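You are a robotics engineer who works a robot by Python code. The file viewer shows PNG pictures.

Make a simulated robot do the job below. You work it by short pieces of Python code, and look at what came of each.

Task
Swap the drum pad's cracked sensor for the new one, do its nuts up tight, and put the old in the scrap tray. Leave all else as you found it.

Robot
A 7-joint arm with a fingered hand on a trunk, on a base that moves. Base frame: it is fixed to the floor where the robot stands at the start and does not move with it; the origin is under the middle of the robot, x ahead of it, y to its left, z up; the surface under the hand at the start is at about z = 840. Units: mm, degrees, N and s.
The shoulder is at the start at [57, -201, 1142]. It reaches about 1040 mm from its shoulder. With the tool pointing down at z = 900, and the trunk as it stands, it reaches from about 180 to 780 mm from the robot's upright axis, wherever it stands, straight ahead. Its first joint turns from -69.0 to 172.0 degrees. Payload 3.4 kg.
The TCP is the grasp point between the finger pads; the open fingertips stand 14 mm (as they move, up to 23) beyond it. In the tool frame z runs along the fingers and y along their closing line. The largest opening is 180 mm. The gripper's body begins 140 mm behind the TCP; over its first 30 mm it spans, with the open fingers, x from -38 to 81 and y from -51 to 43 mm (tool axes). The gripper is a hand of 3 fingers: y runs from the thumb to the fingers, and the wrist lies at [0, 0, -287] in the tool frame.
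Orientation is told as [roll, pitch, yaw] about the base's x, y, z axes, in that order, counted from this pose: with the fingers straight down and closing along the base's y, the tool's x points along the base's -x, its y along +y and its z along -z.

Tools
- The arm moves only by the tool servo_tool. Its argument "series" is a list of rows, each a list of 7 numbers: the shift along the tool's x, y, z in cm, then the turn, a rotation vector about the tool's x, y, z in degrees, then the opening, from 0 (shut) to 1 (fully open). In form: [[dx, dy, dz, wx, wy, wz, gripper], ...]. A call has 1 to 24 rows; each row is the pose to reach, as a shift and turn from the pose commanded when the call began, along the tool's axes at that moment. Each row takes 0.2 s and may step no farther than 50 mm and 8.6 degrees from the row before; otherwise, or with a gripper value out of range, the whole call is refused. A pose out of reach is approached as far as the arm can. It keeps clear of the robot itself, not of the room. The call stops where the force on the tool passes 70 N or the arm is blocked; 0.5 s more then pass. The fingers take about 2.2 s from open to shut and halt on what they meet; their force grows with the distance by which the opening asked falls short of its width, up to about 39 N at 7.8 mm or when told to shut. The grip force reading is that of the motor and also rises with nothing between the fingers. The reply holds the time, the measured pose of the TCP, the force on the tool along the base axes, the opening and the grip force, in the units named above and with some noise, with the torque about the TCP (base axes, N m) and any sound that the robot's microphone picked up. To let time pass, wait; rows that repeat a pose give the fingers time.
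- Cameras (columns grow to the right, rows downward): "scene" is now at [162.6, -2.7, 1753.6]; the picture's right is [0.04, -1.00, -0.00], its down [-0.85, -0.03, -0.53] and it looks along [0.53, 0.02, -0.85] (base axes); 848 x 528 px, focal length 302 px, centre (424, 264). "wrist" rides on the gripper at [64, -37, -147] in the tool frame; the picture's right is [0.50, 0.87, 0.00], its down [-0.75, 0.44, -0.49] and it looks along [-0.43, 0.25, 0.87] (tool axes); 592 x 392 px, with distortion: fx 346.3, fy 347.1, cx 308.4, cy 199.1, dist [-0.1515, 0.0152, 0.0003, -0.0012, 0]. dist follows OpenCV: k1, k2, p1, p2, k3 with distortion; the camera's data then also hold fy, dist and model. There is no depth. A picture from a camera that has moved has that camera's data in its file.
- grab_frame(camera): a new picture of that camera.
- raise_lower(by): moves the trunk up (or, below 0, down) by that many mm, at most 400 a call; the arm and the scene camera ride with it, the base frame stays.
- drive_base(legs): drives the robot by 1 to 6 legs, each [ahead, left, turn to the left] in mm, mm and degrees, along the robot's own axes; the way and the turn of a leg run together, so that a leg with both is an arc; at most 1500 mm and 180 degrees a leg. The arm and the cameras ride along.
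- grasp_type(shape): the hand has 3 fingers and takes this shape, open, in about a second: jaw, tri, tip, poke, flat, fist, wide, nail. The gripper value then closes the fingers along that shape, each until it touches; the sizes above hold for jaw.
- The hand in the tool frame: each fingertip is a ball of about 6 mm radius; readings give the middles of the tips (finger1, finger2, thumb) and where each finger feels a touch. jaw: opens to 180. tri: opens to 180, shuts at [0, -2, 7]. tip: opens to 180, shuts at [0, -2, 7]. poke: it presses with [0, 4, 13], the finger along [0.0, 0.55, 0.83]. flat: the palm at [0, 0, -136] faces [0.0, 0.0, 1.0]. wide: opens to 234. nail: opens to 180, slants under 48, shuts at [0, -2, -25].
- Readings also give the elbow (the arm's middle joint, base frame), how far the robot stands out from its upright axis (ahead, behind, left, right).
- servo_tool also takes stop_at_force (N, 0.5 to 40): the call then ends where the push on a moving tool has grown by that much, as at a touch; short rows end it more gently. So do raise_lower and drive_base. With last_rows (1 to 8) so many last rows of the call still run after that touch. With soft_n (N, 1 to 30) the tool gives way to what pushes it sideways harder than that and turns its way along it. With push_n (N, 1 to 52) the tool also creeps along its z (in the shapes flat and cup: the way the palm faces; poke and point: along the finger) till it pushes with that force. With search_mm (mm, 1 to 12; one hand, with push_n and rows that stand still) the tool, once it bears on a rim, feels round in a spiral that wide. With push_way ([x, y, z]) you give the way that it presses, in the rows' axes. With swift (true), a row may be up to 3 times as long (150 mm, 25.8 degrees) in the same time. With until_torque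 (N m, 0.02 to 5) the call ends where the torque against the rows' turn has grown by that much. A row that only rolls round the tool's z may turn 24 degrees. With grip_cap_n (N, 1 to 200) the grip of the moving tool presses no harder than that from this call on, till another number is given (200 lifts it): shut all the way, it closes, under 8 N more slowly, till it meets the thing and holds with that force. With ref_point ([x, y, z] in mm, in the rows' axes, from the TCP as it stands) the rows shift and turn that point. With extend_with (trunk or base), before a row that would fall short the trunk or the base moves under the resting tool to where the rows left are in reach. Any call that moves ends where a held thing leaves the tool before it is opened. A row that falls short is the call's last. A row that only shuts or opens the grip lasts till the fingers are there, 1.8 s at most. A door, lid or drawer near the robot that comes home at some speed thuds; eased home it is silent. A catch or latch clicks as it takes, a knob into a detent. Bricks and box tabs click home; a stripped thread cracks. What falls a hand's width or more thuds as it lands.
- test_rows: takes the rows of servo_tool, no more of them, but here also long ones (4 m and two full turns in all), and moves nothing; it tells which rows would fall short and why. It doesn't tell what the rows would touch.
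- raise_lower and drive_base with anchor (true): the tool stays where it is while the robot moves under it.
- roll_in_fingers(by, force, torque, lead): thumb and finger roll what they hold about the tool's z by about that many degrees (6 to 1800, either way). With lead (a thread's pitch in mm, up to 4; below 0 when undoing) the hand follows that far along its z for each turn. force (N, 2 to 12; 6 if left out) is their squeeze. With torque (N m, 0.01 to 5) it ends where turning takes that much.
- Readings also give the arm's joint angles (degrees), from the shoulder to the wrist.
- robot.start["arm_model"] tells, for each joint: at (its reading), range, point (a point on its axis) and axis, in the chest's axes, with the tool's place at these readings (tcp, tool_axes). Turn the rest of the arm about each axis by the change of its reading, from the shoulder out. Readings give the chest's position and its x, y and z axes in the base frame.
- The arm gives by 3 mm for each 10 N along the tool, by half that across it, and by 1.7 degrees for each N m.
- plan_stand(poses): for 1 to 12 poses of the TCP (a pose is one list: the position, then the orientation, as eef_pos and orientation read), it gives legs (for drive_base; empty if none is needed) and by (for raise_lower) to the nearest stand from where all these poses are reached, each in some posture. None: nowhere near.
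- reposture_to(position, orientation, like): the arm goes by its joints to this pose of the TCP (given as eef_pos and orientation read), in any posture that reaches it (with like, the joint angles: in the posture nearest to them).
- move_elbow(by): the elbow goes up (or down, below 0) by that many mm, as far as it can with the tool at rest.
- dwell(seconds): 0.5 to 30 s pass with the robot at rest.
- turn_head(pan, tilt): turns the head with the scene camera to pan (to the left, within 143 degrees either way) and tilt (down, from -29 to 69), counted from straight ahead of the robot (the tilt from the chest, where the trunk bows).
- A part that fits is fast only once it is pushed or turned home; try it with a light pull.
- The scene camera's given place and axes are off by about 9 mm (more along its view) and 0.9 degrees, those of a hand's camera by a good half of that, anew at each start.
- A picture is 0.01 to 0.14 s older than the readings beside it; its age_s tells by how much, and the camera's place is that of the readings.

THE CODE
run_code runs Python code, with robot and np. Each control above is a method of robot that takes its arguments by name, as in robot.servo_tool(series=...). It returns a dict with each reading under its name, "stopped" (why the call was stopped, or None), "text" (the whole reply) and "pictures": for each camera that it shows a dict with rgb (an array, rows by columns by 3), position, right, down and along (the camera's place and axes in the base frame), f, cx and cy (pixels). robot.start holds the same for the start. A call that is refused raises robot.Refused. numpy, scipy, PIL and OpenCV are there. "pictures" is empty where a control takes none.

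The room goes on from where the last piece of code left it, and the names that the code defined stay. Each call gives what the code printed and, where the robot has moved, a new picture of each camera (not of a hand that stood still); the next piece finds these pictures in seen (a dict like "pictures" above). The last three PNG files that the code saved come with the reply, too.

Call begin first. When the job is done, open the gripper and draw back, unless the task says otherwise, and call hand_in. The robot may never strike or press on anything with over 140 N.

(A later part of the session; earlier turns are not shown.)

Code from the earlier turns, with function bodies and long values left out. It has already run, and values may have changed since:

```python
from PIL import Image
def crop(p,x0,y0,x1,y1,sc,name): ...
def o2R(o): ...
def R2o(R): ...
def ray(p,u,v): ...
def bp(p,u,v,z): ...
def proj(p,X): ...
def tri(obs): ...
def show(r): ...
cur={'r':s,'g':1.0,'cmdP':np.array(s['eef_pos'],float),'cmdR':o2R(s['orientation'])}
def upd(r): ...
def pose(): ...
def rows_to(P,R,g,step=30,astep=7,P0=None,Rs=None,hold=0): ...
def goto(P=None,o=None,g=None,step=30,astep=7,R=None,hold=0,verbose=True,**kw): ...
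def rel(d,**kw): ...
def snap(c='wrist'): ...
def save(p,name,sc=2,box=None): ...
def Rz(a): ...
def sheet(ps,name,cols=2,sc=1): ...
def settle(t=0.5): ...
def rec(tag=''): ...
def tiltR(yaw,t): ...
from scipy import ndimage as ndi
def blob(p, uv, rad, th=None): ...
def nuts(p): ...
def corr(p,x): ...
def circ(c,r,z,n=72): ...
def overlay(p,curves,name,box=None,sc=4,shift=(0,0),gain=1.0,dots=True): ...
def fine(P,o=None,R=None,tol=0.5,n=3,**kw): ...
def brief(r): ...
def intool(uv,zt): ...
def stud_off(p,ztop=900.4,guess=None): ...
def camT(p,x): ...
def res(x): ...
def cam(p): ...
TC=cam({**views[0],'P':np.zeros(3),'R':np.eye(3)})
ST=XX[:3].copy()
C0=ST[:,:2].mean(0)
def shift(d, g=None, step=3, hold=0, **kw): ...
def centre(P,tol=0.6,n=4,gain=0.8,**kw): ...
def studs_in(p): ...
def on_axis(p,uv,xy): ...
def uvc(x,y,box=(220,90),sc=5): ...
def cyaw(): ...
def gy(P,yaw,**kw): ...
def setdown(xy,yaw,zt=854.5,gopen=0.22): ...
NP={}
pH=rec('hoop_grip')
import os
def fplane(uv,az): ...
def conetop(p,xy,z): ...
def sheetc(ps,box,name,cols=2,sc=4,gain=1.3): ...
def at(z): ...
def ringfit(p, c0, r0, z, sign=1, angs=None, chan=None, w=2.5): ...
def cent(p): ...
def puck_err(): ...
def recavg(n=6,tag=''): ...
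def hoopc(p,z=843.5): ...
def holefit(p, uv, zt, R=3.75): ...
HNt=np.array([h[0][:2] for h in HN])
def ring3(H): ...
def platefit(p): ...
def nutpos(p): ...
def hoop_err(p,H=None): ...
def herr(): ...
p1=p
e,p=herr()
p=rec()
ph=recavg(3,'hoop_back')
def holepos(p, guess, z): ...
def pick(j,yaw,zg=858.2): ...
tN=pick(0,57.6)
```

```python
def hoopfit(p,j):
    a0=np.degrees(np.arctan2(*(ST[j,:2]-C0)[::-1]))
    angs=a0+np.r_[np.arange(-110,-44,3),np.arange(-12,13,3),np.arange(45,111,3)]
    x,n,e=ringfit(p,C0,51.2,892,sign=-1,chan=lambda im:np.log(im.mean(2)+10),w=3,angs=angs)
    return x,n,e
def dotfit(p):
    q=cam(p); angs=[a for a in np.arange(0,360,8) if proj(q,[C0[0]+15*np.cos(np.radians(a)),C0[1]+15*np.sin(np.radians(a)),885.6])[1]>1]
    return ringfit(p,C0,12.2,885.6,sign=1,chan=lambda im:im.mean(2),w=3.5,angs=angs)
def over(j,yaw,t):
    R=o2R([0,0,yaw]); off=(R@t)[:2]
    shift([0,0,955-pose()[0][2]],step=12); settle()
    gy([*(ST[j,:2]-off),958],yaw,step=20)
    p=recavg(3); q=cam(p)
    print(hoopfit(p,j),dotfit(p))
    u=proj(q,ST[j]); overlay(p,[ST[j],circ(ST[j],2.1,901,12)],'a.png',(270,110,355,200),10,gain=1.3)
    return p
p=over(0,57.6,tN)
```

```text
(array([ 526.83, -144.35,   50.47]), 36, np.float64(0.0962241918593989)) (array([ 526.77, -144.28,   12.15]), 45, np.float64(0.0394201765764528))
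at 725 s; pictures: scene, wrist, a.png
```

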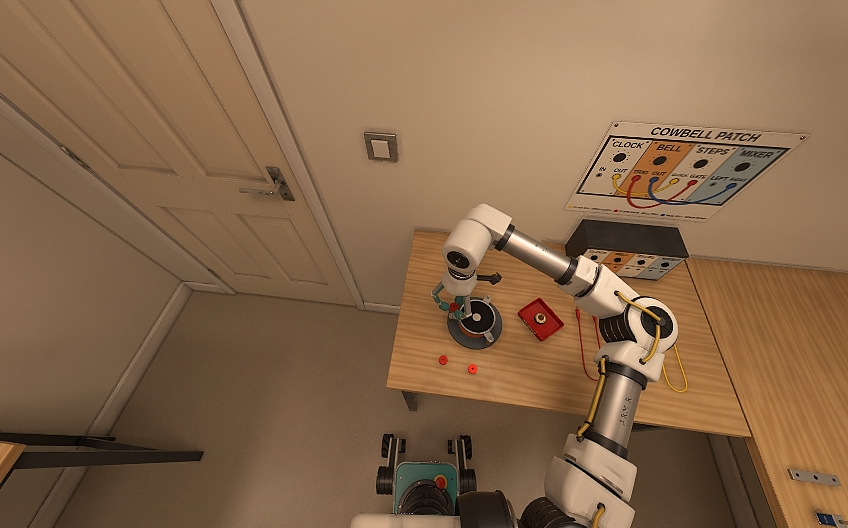

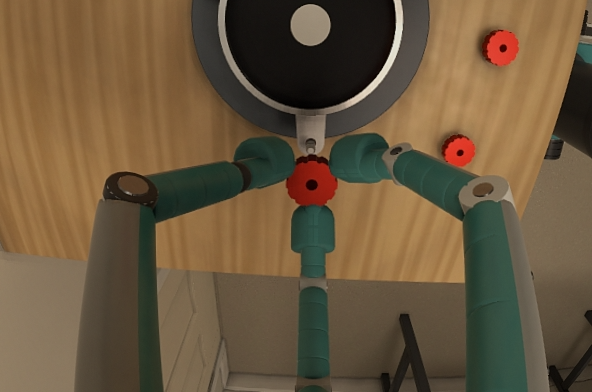

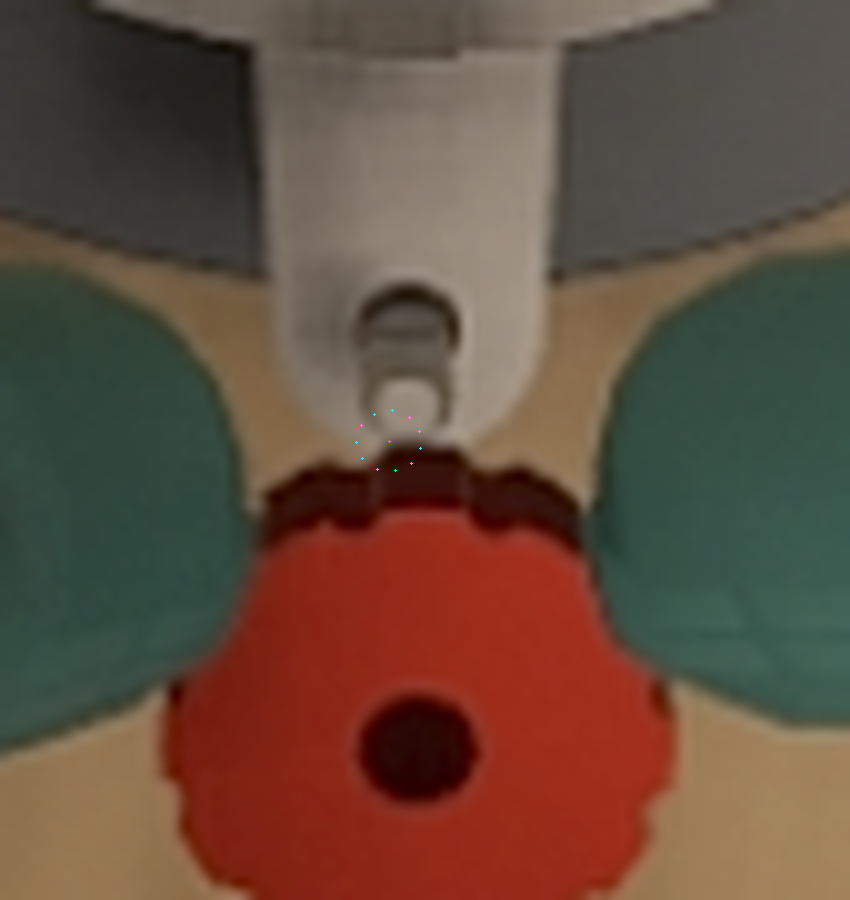

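```python
REF={}
def setref(j,p,uv):
    S=bp(cam(p),*uv,901)[:2]; h=hoopfit(p,j)[0]; d=dotfit(p)[0]
    REF[j]=((S-h[:2])/h[2],(S-d[:2])/h[2]); print(S,S-h[:2],S-d[:2])
setref(0,p,uvc(407,408,(270,110),10))
def nerr(j,zt,n=2):
    p=recavg(n); h=hoopfit(p,j)[0]; d=dotfit(p)[0]
    S1=h[:2]+REF[j][0]*h[2]; S2=d[:2]+REF[j][1]*h[2]
    X,uv,a=holepos(p,p['P'],p['P'][2]-zt); t=intool(uv,zt); t[2]+=13.5
    B=(p['P']+p['R']@t)[:2]
    print('P',p['P'],'e',S1-B,S2-B,'r',round(h[2],2),'uv',uv,'F',cur['r']['mean force'])
    return (S1+S2)/2-B,p
zt=4.5
e,p=nerr(0,zt)
shift([*e,930-pose()[0][2]],step=5); e,p=nerr(0,zt)
shift([*e,922-pose()[0][2]],step=2,stop_at_force=1.5); e,p=nerr(0,zt)
for i in range(5):
    if np.linalg.norm(e)<0.5: break
    shift([*(e*0.6),0]); e,p=nerr(0,zt)
p1=p
r=shift([0,0,908-pose()[0][2]],step=0.8,stop_at_force=1.5); e,p=nerr(0,zt); brief(cur['r'])
sheetc([p1,p],(250,110,380,230),'a.png',2,5.5)
```

```text
[530.03 -68.74] [ 3.2 75.6] [ 3.26 75.54]
P [529.1 -71.4 957.3] e [0.1  1.03] [0.08 1.  ] r 50.46 uv [311.29 184.5 ] F [0.15, -0.53, -0.37]
P [531.8 -69.6 930.3] e [-0.98 -0.  ] [-0.91 -0.15] r 50.74 uv [311.11 184.79] F [0.16, -0.18, -0.07]
P [529.5 -68.  923. ] e [0.37 0.15] [0.47 0.2 ] r 51.11 uv [310.85 184.55] F [0.08, -0.04, -0.3]
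STOP stopped in row 18: the force on the tool changed by as much as was asked; the commanded pose now lies on the row's line, as far along as the tool got
P [530.1 -67.8 909.3] e [-0.1  -0.75] [ 0.04 -0.81] r 51.25 uv [311.45 186.5 ] F [-0.16, 1.27, -0.03]
time 734.2; eef_pos [530.1, -67.8, 909.3]; orientation [-0.2, 0.0, 57.7]; ft_force [-1.7, 0.7, -0.1]; mean force [-0.16, 1.27, -0.03]; ft_torque [0.02, 0.0, 0.03]; gripper_width 22.0; finger_force 4.9; fingertips [[13.7, 7.4, 7.5], [-14.8, 7.8, 6.7], [0.4, -17.3, 7.4]]; touch [[10.2, 5.4, 7.7], [-12.8, 7.5, 7.0], [0.4, -12.0, 6.5]];
at 734 s; pictures: scene, wrist, a.png
```

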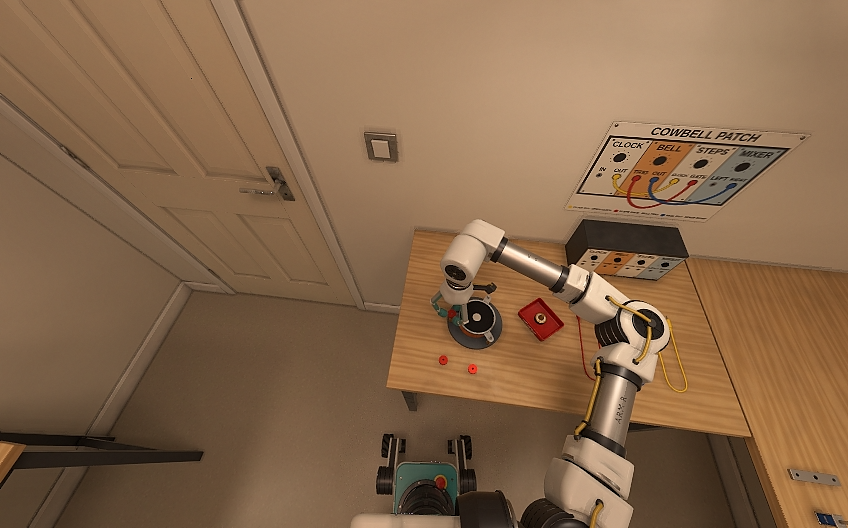

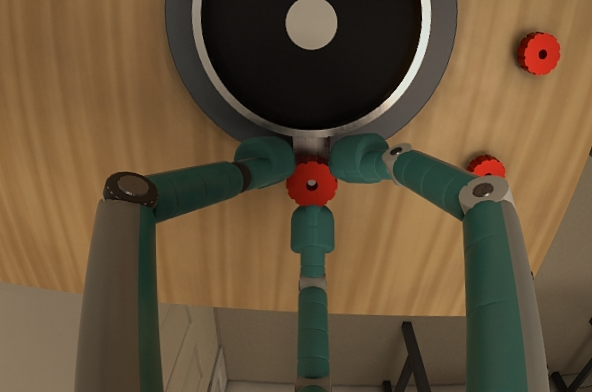

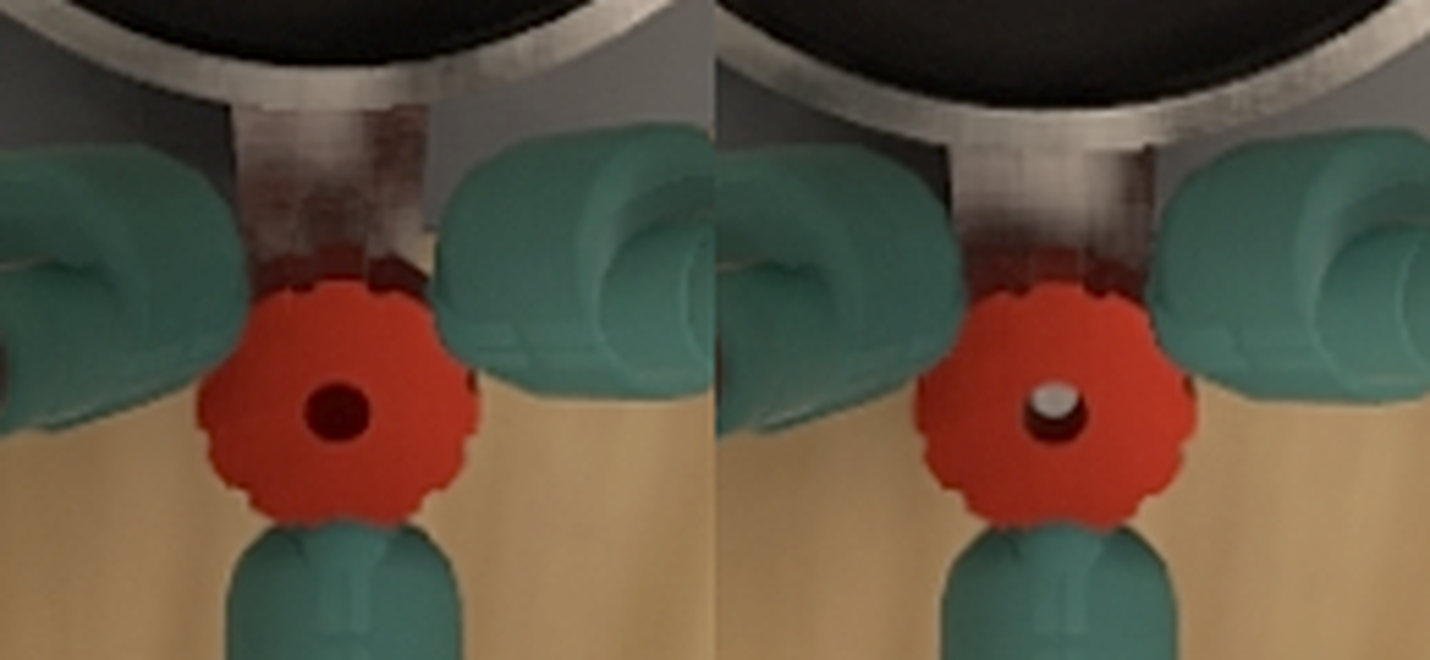

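```python
r=upd(robot.roll_in_fingers(by=720,force=6,lead=1.0,torque=0.12)); brief(r); print(r['text'][-200:])
p=rec(); save(p,'a.png',5,(220,90,400,270))
```

```text
stopped the grip shut on nothing; time 785.1; eef_pos [529.7, -71.4, 905.6]; orientation [0.1, 1.0, 8.1]; ft_force [0.0, -0.1, -0.9]; mean force [-0.15, -0.91, -0.38]; ft_torque [-0.05, 0.03, -0.03]; gripper_width 20.1; finger_force 6.2; fingertips [[12.4, 5.7, 6.8], [-20.8, 11.1, 6.7], [0.1, -12.9, 6.5]]; touch [[7.7, 6.2, 7.0], [-16.9, 9.4, 6.8], [-2.4, -13.7, 13.6]]; 
7.4, -5.1, 1128.1]
chest axes: [[0.9891, 0.0006, -0.1473], [0.0, 1.0, 0.0038], [0.1473, -0.0038, 0.9891]]
head pan, tilt: [2.0, 57.9]
fingers rolled: 600.0
strokes: 4
stopped: the grip shut on nothing
at 786 s; pictures: scene, wrist, a.png
```

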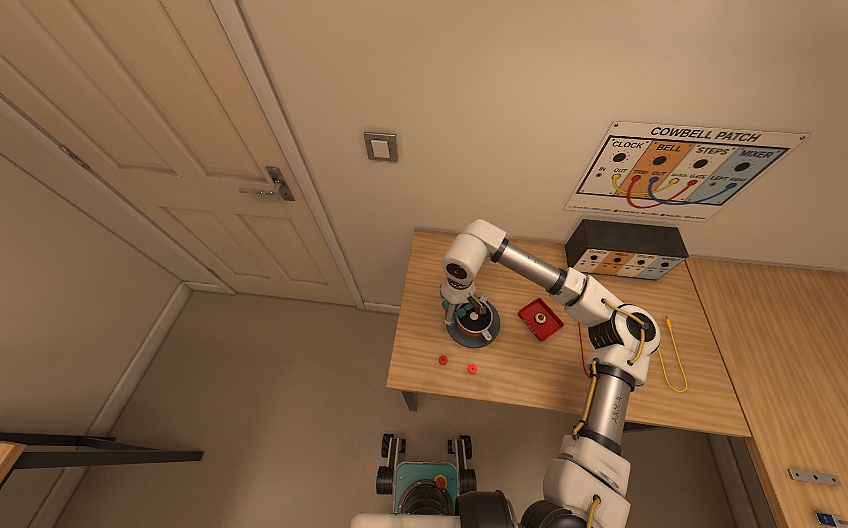

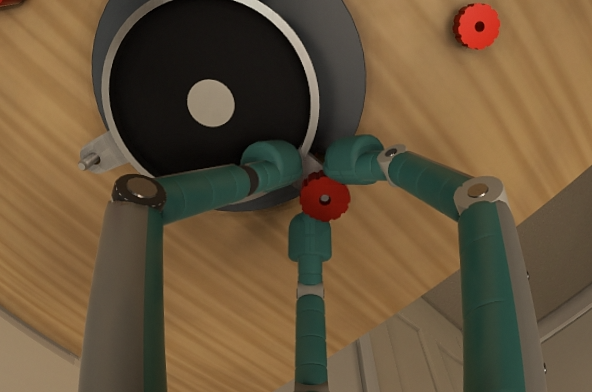

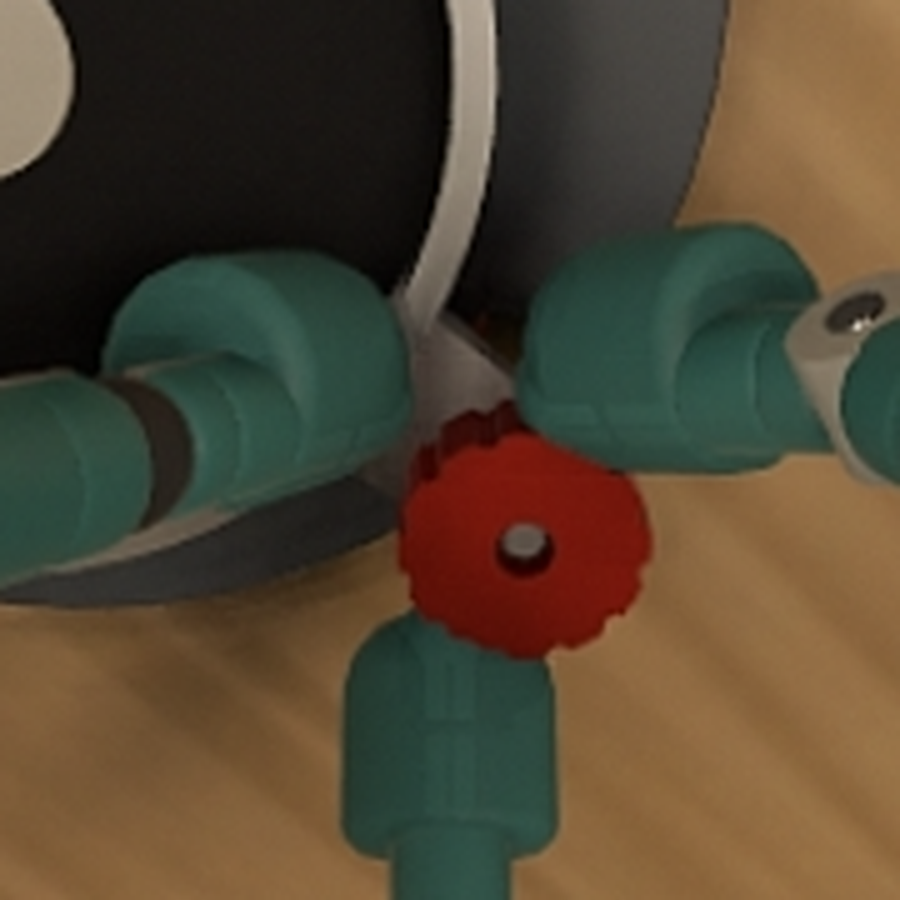

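```python
cur['g']=0.0
r=shift([0,0,1.5],g=0.2,hold=3); brief(settle())
r=shift([0,0,35],step=4,stop_at_force=4); brief(settle())
gy([528,-141,945],57.6,g=0.75); gy([528,-141,935],117.6)
p=recavg(3); overlay(p,[ST,circ(C0,55.2,892),circ(C0,86,849)],'a.png',(170,0,460,290),4)
```

```text
time 790.0; eef_pos [530.2, -70.7, 908.3]; orientation [0.1, 1.0, 8.2]; ft_force [1.3, -0.6, -0.9]; mean force [0.07, 0.05, -0.01]; ft_torque [0.04, 0.0, -0.03]; gripper_width 36.8; finger_force 0.0; fingertips [[20.9, 12.2, 7.7], [-22.0, 12.9, 7.3], [-0.3, -23.6, 6.7]]; touch [None, [-17.1, 11.6, 6.8], None]; 
time 792.7; eef_pos [528.0, -69.9, 942.7]; orientation [0.1, 1.0, 8.2]; ft_force [-0.3, -0.5, 0.0]; mean force [-0.19, 0.49, 0.01]; ft_torque [0.05, 0.02, 0.02]; gripper_width 36.5; finger_force 0.1; fingertips [[20.9, 12.2, 7.7], [-21.1, 12.8, 7.4], [-0.3, -23.6, 6.7]];
at 799 s; pictures: scene, wrist, a.png
```

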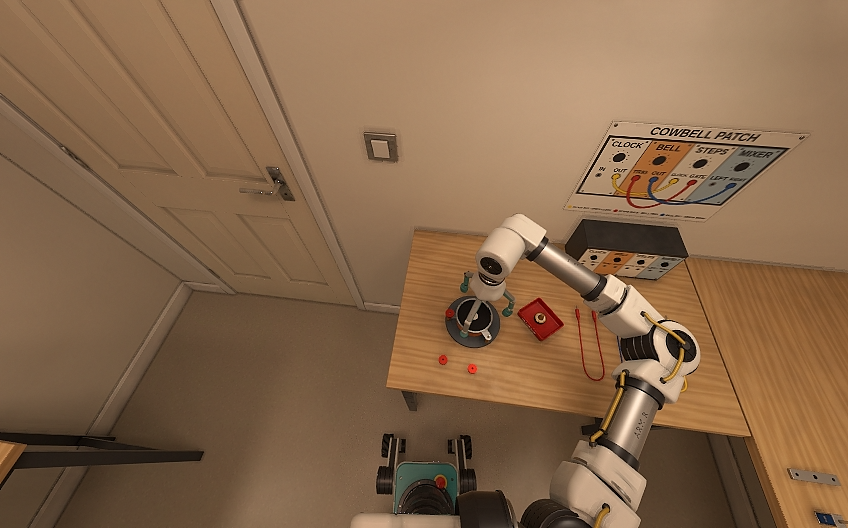

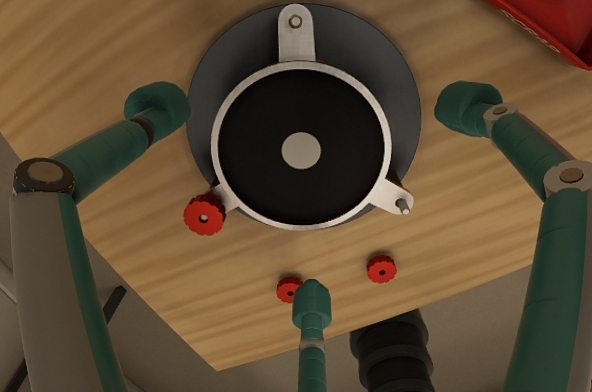

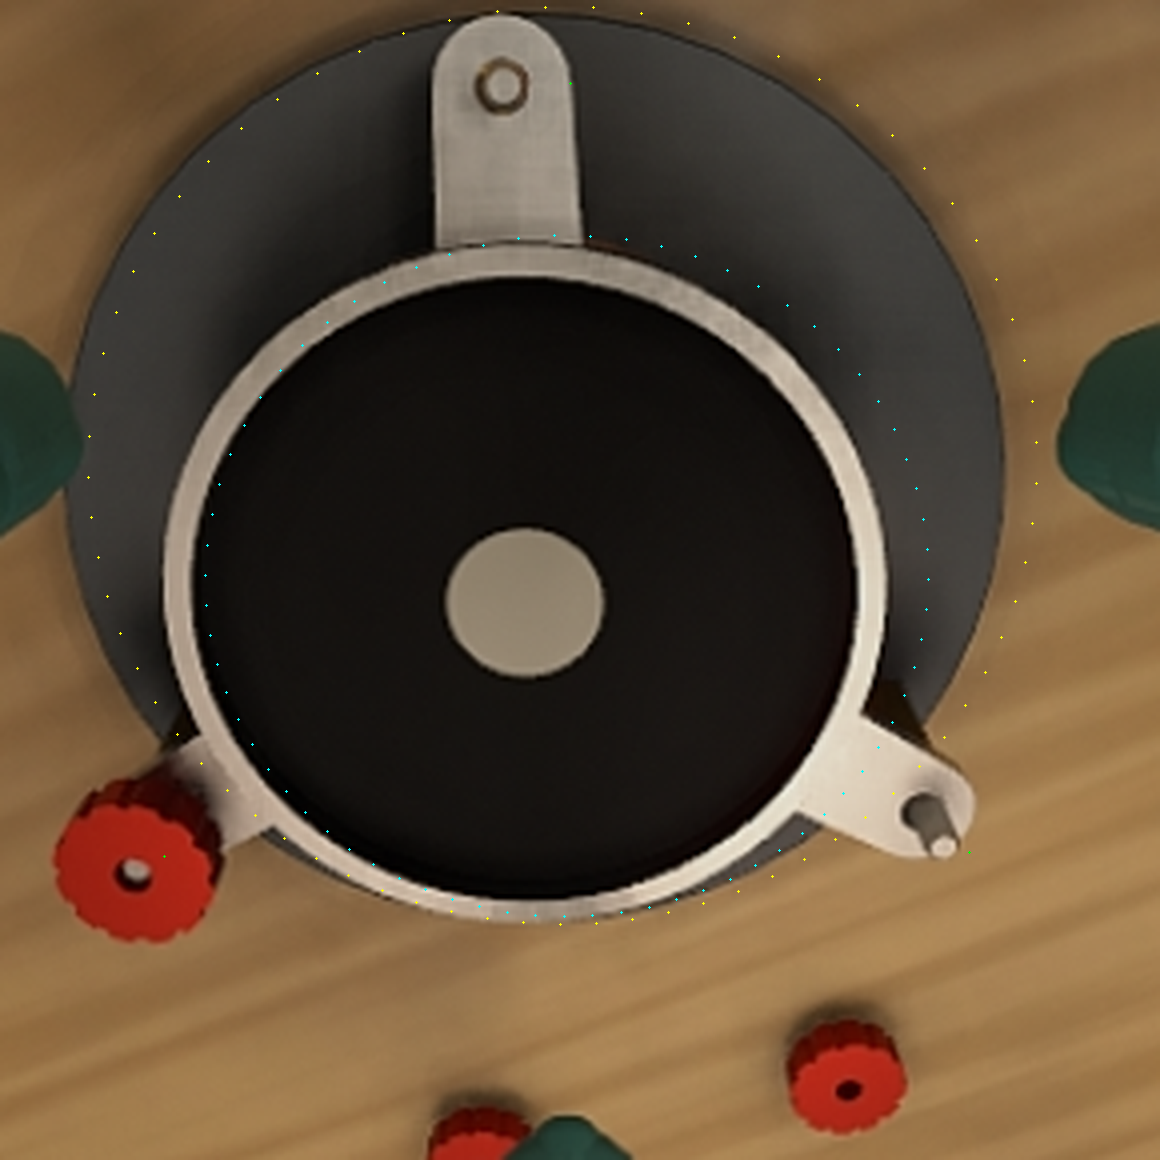

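```python
def update_pad(p,guess=None):
    global ST,C0,A0
    q=cam(p); S=[]
    for j in range(3):
        uv=proj(q,ST[j]) if guess is None else guess[j]
        S.append(bp(q,*blob(p,uv,5),901))
    S=np.array(S); c,rr,an=ring3(S[:,:2]); A0=np.mean((an-[0,120,240]-87.5+180)%360-180)+87.5
    C0=c; ST=np.array([[*(c+75.2*np.array([np.cos(np.radians(A0+120*j)),np.sin(np.radians(A0+120*j))])),901] for j in range(3)])
    print(S,c,rr,A0); print(ST)
update_pad(p,[uvc(135,870,(170,0),4),uvc(943,846,(170,0),4),uvc(502,86,(170,0),4)])
print(dotfit(p))
def Y0(j): return (A0-30+120*j)   # yaw with the camera over the pad and one finger outward
gy([*ST[0,:2],935],Y0(0),g=0.2)
gy([*ST[0,:2],920],Y0(0),step=5)
p=recavg(3); print(stud_off(p,901)); save(p,'a.png',8,(260,120,370,230))
```

```text
[[ 531.94  -61.15  901.  ]
 [ 464.77 -173.02  901.  ]
 [ 595.65 -174.56  901.  ]] [ 530.79 -136.24] [75.1  75.57 75.33] 89.2227042822124
[[ 531.81  -61.05  901.  ]
 [ 465.16 -172.95  901.  ]
 [ 595.4  -174.72  901.  ]]
(array([ 530.9 , -135.38,   12.27]), 45, np.float64(0.05859937314502872))
(array([531.56, -61.9 , 901.  ]), array([-0.08, -0.38, 18.4 ]), array([311.59, 170.12]))
at 804 s; pictures: scene, wrist, a.png
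```

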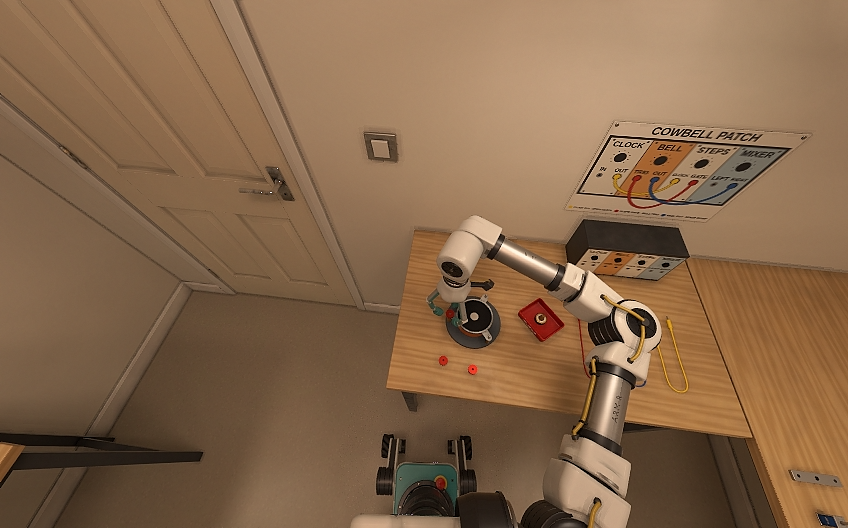

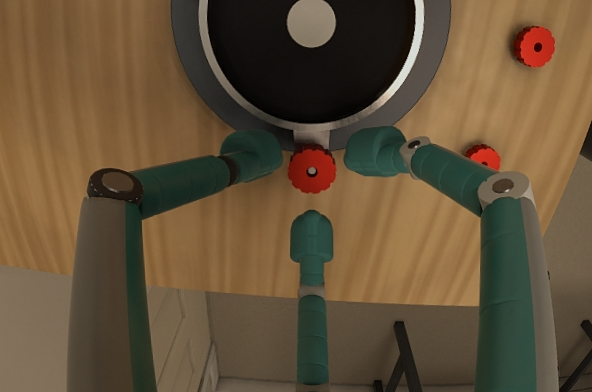

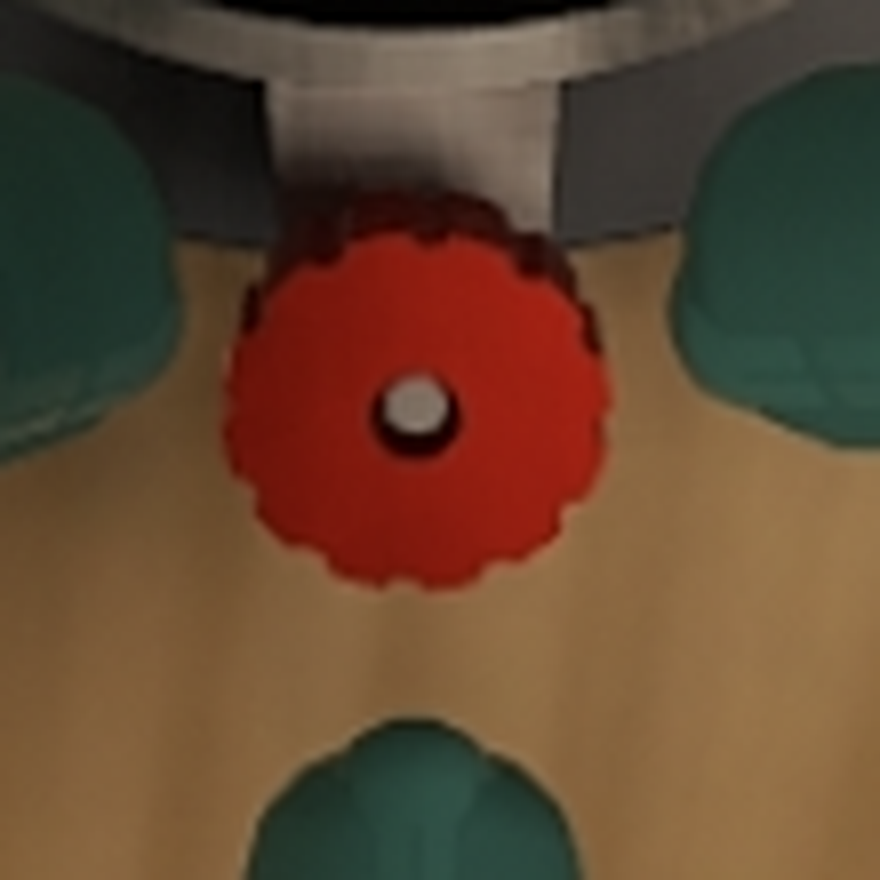

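```python
def spin(deg,g=None,step=7.5,dz=0,**kw):
    g=cur['g'] if g is None else g; cur['g']=g
    n=int(np.ceil(abs(deg)/step)); rows=[[0,0,dz/10*i/n,0,0,deg*i/n,g] for i in range(1,n+1)]
    return upd(robot.servo_tool(series=[[float(x) for x in r_] for r_ in rows],**kw))
def grip(g,cap=None):
    cur['g']=g; kw={} if cap is None else {'grip_cap_n':cap}
    return upd(robot.servo_tool(series=[[0,0,0,0,0,0,float(g)]]*2,**kw))
def tq(n=3):
    T=[];F=[]
    for i in range(n): r=settle(); T.append(r['ft_torque']); F.append(r['mean force'])
    return np.mean(T,0),np.mean(F,0)
def nut_off(p,ztop):
    # centre of the hole (with the stud in it) in the red top
    im=p['rgb'].astype(float); zt=p['P'][2]-ztop; u,v=np.round(proj(TC,[0,0,zt])).astype(int); rad=22
    sub=im[v-rad:v+rad+1,u-rad:u+rad+1]; red=(sub[...,0]>2.6*sub[...,1]); lvl=np.percentile(sub[...,0][red],40)
    m=red&(sub[...,0]>0.62*lvl); h=ndi.binary_fill_holes(m)&~m; lab,n=ndi.label(h)
    if n==0: return None
    ar=np.bincount(lab.ravel())[1:]; k=ar.argmax()+1
    if not 45<ar[k-1]<190: return None
    c=ndi.center_of_mass(lab==k); uv=np.array([u-rad+c[1],v-rad+c[0]])
    return (p['R']@intool(uv,zt))[:2]
def recentre(z,ztop,tol=1.1,n=3):
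    for i in range(n+1):
        p=rec(); o=nut_off(p,ztop)
        if o is None: print('no hole'); return None
        d=np.r_[o,z-p['P'][2]]
        if (np.linalg.norm(o)<tol and abs(d[2])<1.0) or i==n: return d
        r=shift(d*(0.7 if np.linalg.norm(d)<3 else 1),stop_at_force=3)
def stroke(j,yc,z=906,ztop=902.5,W=22,cap=6,lim=0.1,step=7.5,dz=0):
    grip(0.17)
    spin(cyaw()-(yc+W),step=15); d=recentre(z,ztop)
    if d is None or np.linalg.norm(d[:2])>2.5: print('off centre',d); return None
    grip(0.0,cap); y0=cyaw(); T0,F0=tq(1)
    r=spin(2*W,step=step,until_torque=lim,dz=dz); st=r['stopped']; T,F=tq(2)
    print('d',d,'turned %.1f'%(y0-cyaw()),'Tz %.3f'%T[2],'F',F0,F,'w',cur['r']['gripper_width'],'z',cur['r']['eef_pos'][2],st and st[:70], r.get('sound',''))
    return st or ''
grip(0.17)
shift(np.r_[531.6,-61.8,907]-pose()[0],step=3,stop_at_force=2); settle()
for i in range(3):
    st=stroke(0,Y0(0))
    if st is None or st: break
p=recavg(2); save(p,'a.png',8,(260,120,370,230))
```

```text
d [ 0.54  0.03 -0.8 ] turned 43.9 Tz 0.030 F [-0.38 -0.43 -0.2 ] [-0.04  1.07  0.02] w 23.4 z 907.9 None 
d [-0.14  0.04 -0.1 ] turned 43.6 Tz 0.045 F [ 0.29 -0.33  0.03] [ 1.06  1.03 -0.14] w 22.7 z 906.2 None 
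d [-0.4   0.68 -0.3 ] turned 43.7 Tz 0.025 F [-1.25 -0.23  0.19] [ 1.69 -1.45 -0.03] w 23.0 z 906.6 None
at 834 s; pictures: scene, wrist, a.png
```

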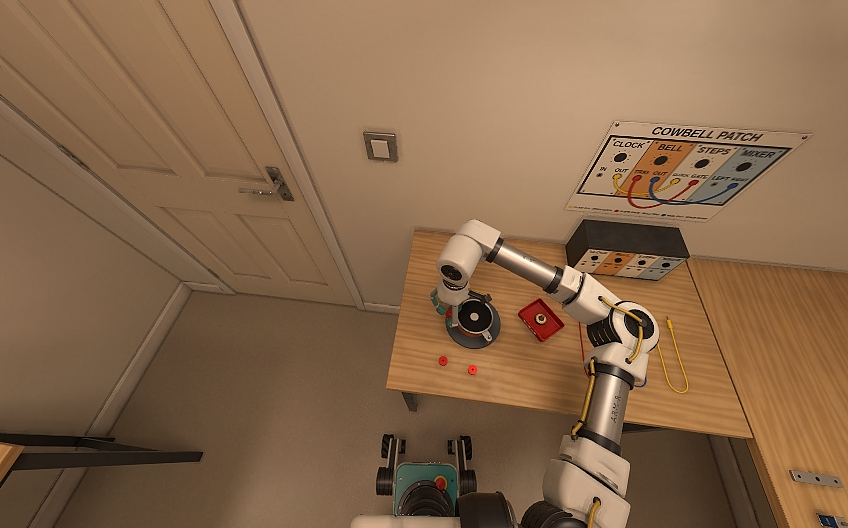

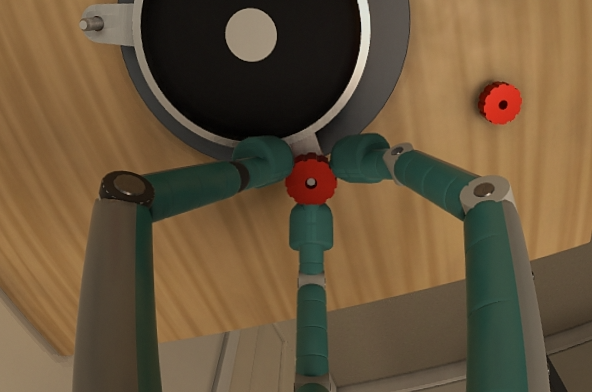

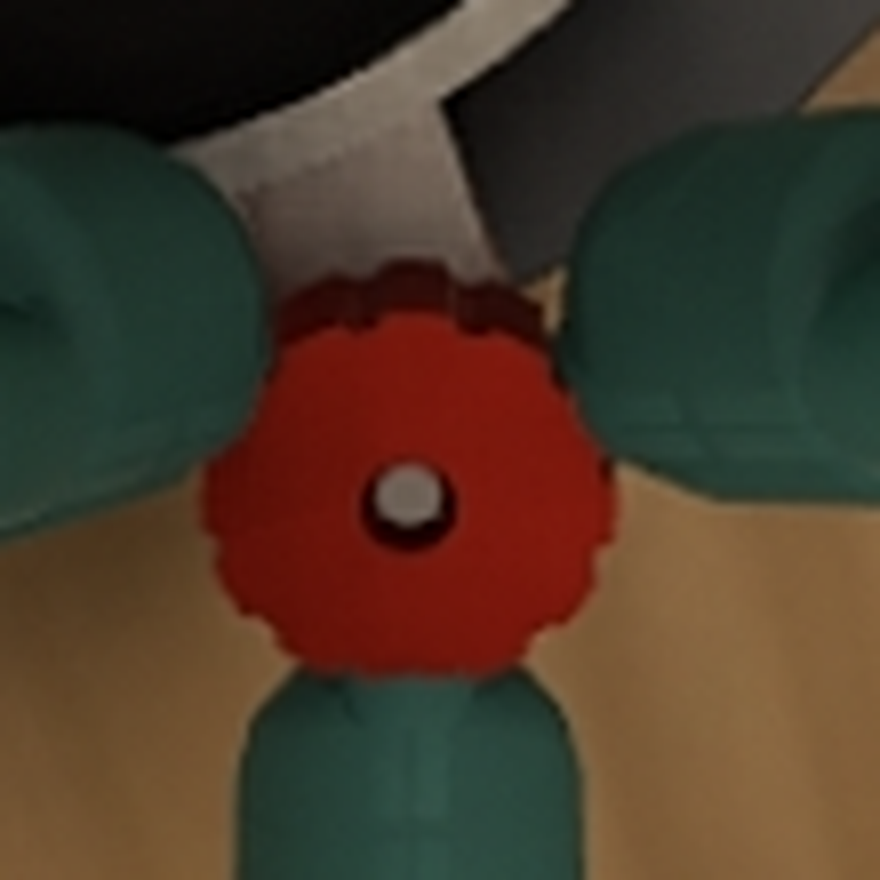

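```python
for i in range(14):
    st=stroke(0,Y0(0),z=905.6,ztop=902)
    if st is None or st: break
print(cur['r']['text'])
p=recavg(2); save(p,'a.png',8,(260,120,370,230))
```

```text
d [ 0.39 -0.42  0.2 ] turned 44.2 Tz 0.000 F [ 0.58  0.16 -0.1 ] [1.64 0.2  0.14] w 22.5 z 905.1 None 
d [-0.28  0.06  0.7 ] turned 43.8 Tz 0.025 F [ 0.67 -0.54  0.03] [ 1.95 -0.95 -0.18] w 21.7 z 903.8 None 
d [-0.59 -0.36  0.7 ] turned 43.8 Tz 0.025 F [ 0.61 -0.31 -0.14] [-0.17 -1.18  0.17] w 21.4 z 905.2 None 
d [0.28 0.62 0.1 ] turned 44.0 Tz 0.035 F [ 0.98  0.02 -0.07] [ 0.66 -0.76  0.39] w 22.2 z 905.1 None 
d [-0.23  0.56 -0.3 ] turned 43.6 Tz 0.035 F [ 1.31 -0.2   0.09] [-0.67 -0.11 -2.  ] w 21.0 z 907.7 None 
d [-0.58  0.13 -0.6 ] turned 43.9 Tz 0.035 F [ 0.62 -0.05  0.24] [ 1.22 -0.78  0.86] w 22.1 z 905.5 None 
d [-0.46 -0.1  -0.6 ] turned 44.0 Tz 0.025 F [-0.25 -0.47  0.14] [ 2.66 -0.15  0.18] w 21.0 z 904.7 None 
d [-0.48 -0.84 -0.5 ] turned 43.6 Tz 0.060 F [-0.04 -0.51 -0.23] [ 1.77 -1.24  0.39] w 19.9 z 906.2 None 
d [ 0.62  0.33 -0.5 ] turned 44.1 Tz 0.085 F [0.9  0.26 0.23] [ 0.3 -1.3 -0.2] w 20.9 z 905.9 None 
d [-0.72 -0.35 -0.5 ] turned 44.2 Tz 0.120 F [-0.7  -0.22 -0.16] [ 0.79 -0.17  0.86] w 23.5 z 905.9 None 
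d [-0.26 -0.56  0.1 ] turned 37.9 Tz 0.045 F [-0.08 -0.35 -0.08] [ 1.45  0.7  -0.05] w 24.5 z 906.4 stopped in row 6: the torque grew by the amount asked; the commanded p 
time: 930.9
eef_pos: [532.2, -60.2, 906.4]
orientation: [0.3, 0.3, 43.3]
ft_force: [1.8, 0.5, 0.1]
mean force: [1.37, 0.93, -0.12]
ft_torque: [0.01, -0.03, 0.04]
gripper_width: 24.5
finger_force: 4.1
shape: tip
fingertips: [[15.1, 9.5, 6.6], [-14.9, 6.8, 7.1], [-0.1, -18.1, 7.0]]
touch: [[11.2, 6.6, 7.3], [-10.7, 5.1, 7.2], [-0.1, -14.0, 6.3]]
joint angles: [100.0, 33.4, -82.0, 96.4, -87.4, 98.9, 110.0]
elbow: [401.9, -385.2, 1139.5]
trunk travel left (down, up): [-234.0, 308.0]
robot x, y, heading: [1.2, -5.0, -0.3]
stands out: [642.0, 255.0, 238.0, 464.0]
chest position: [47.0, -3.7, 1128.6]
chest axes: [[0.9891, 0.0005, -0.1473], [0.0, 1.0, 0.0032], [0.1473, -0.0032, 0.9891]]
head pan, tilt: [2.0, 57.9]
at 931 s; pictures: scene, wrist, a.png
```

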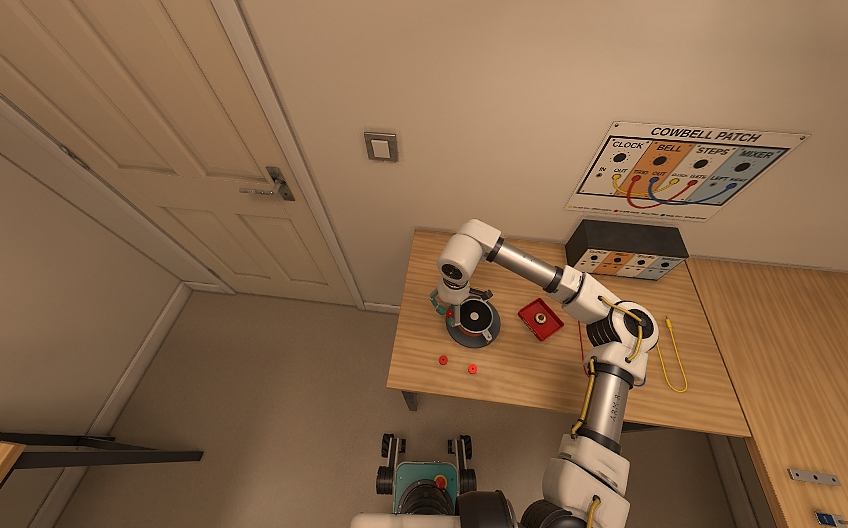

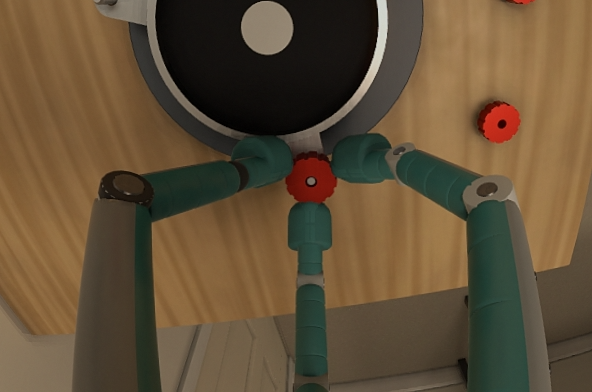

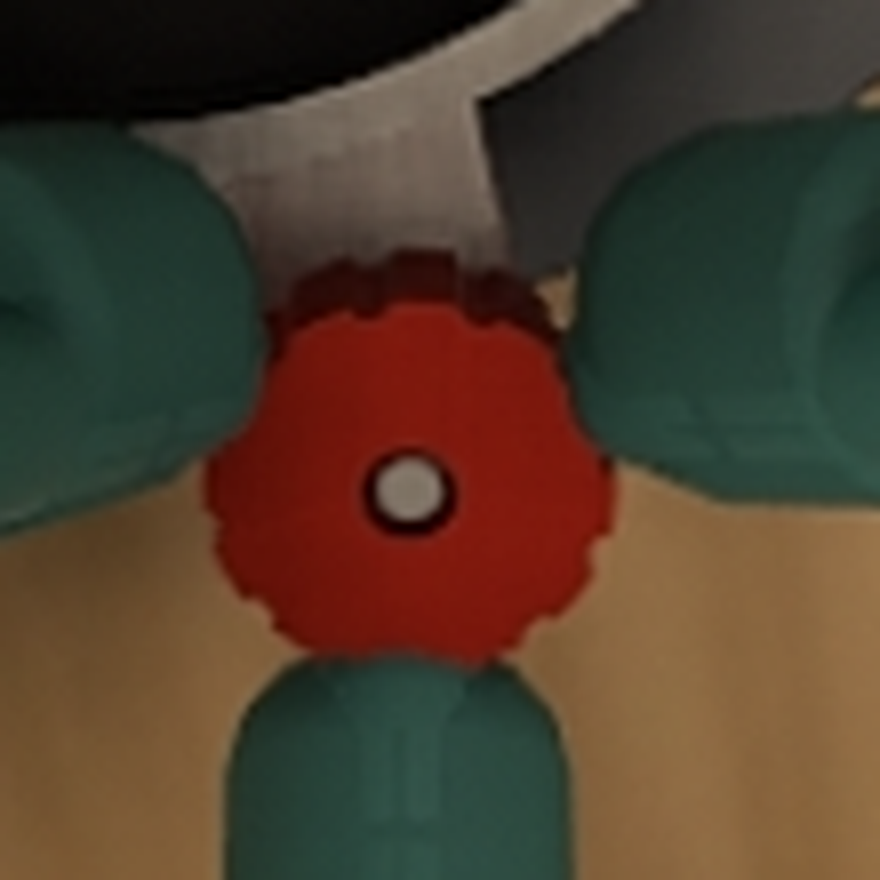

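```python
grip(0.2); shift([0,0,45],step=6); settle()
tN=pick(1,Y0(1)); 
os.replace('a.png','b.png')
p=over(1,Y0(1),tN)
```

```text
[410.92 -44.05 853.7 ] [313.37 164.01] 82
[409.55 -44.37 853.7 ] [308.95 178.62] 95 [410.2 -46.2 860.9]
[409.3 -44.1 858.4]
time 950.5; eef_pos [409.3, -44.1, 858.3]; orientation [-0.1, 0.0, 179.1]; ft_force [-1.1, -0.9, -0.4]; mean force [0.3, 0.29, -0.25]; ft_torque [0.01, 0.04, 0.03]; gripper_width 23.7; finger_force 5.4; fingertips [[15.0, 8.1, 7.2], [-14.7, 7.8, 6.9], [-0.3, -16.8, 6.0]]; touch [[11.3, 6.4, 6.4], [-9.6, 6.1, 7.6], [-0.4, -13.1, 7.0]]; 
time 952.5; eef_pos [410.1, -43.3, 878.7]; orientation [-0.1, 0.0, 179.1]; ft_force [0.4, -1.6, -0.4]; mean force [-0.28, -0.33, 0.45]; ft_torque [-0.01, 0.02, -0.01]; gripper_width 23.7; finger_force 4.9; fingertips [[15.0, 8.1, 7.2], [-14.7, 7.8, 6.9], [-0.3, -16.8, 6.0]]; touch [[11.3, 5.9, 7.0], [-10.5, 6.3, 7.4], [0.2, -12.4, 6.8]]; 
in hand [-0.26 -0.45  4.6 ] [311.7  181.36] 97
(array([ 532.79, -134.5 ,   50.59]), 42, np.float64(0.08859366118548806)) (array([ 532.76, -134.43,   12.19]), 37, np.float64(0.03825007276026682))
at 958 s; pictures: scene, wrist, b.png, a.png
```

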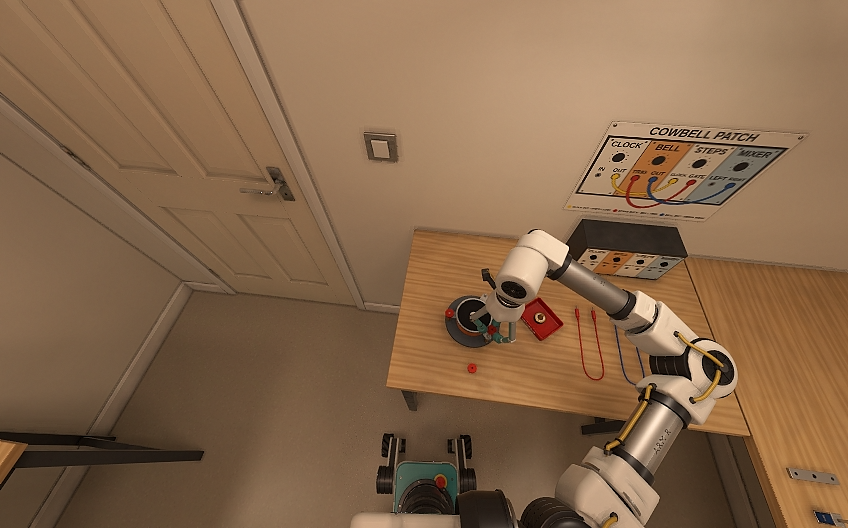

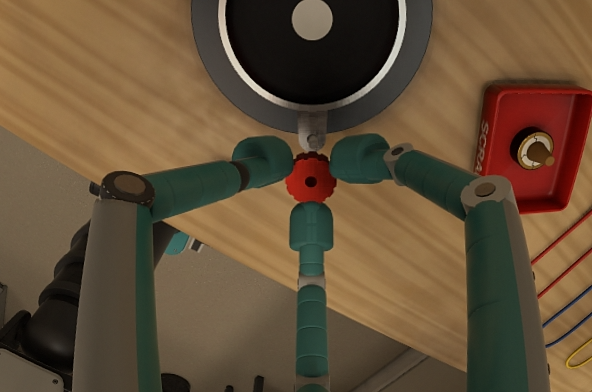

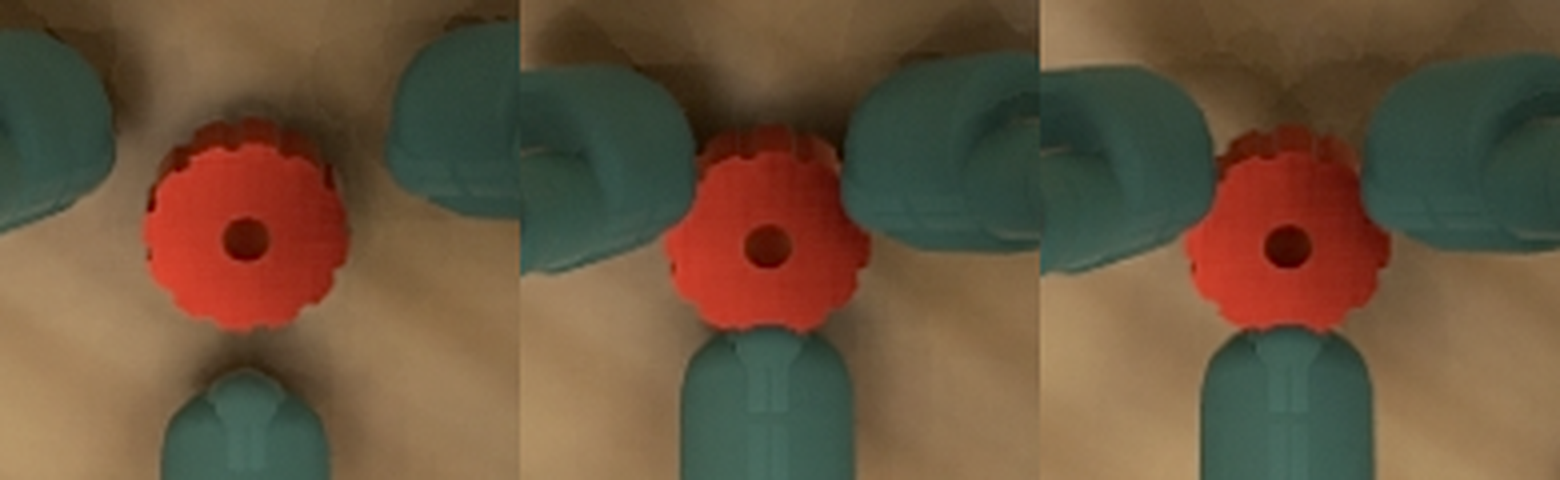

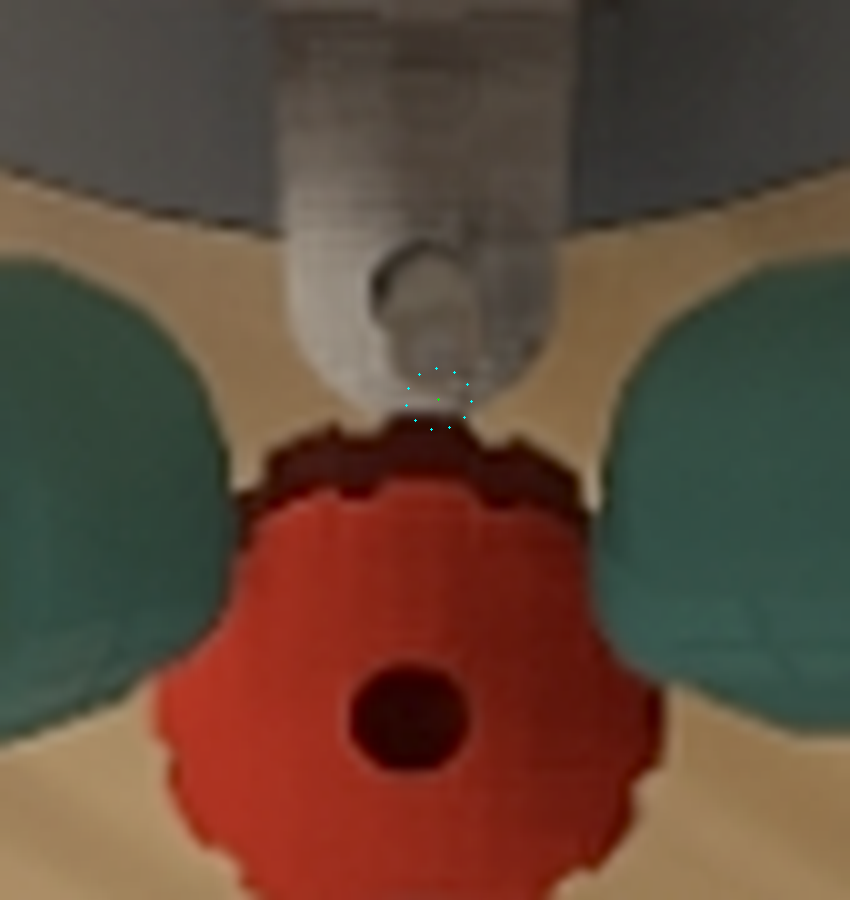

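```python
def enh(p,box,name,sc=24):
    x0,y0,x1,y1=box; a=p['rgbf'][y0:y1,x0:x1].mean(2); lo,hi=np.percentile(a,15),np.percentile(a,99)
    Image.fromarray(np.clip((a-lo)/(hi-lo)*255,0,255).astype(np.uint8)).resize(((x1-x0)*sc,(y1-y0)*sc),Image.BICUBIC).save(name)
p=recavg(10); enh(p,(298,128,330,156),'a.png')
```

```text
at 959 s; pictures: scene, wrist, a.png
```

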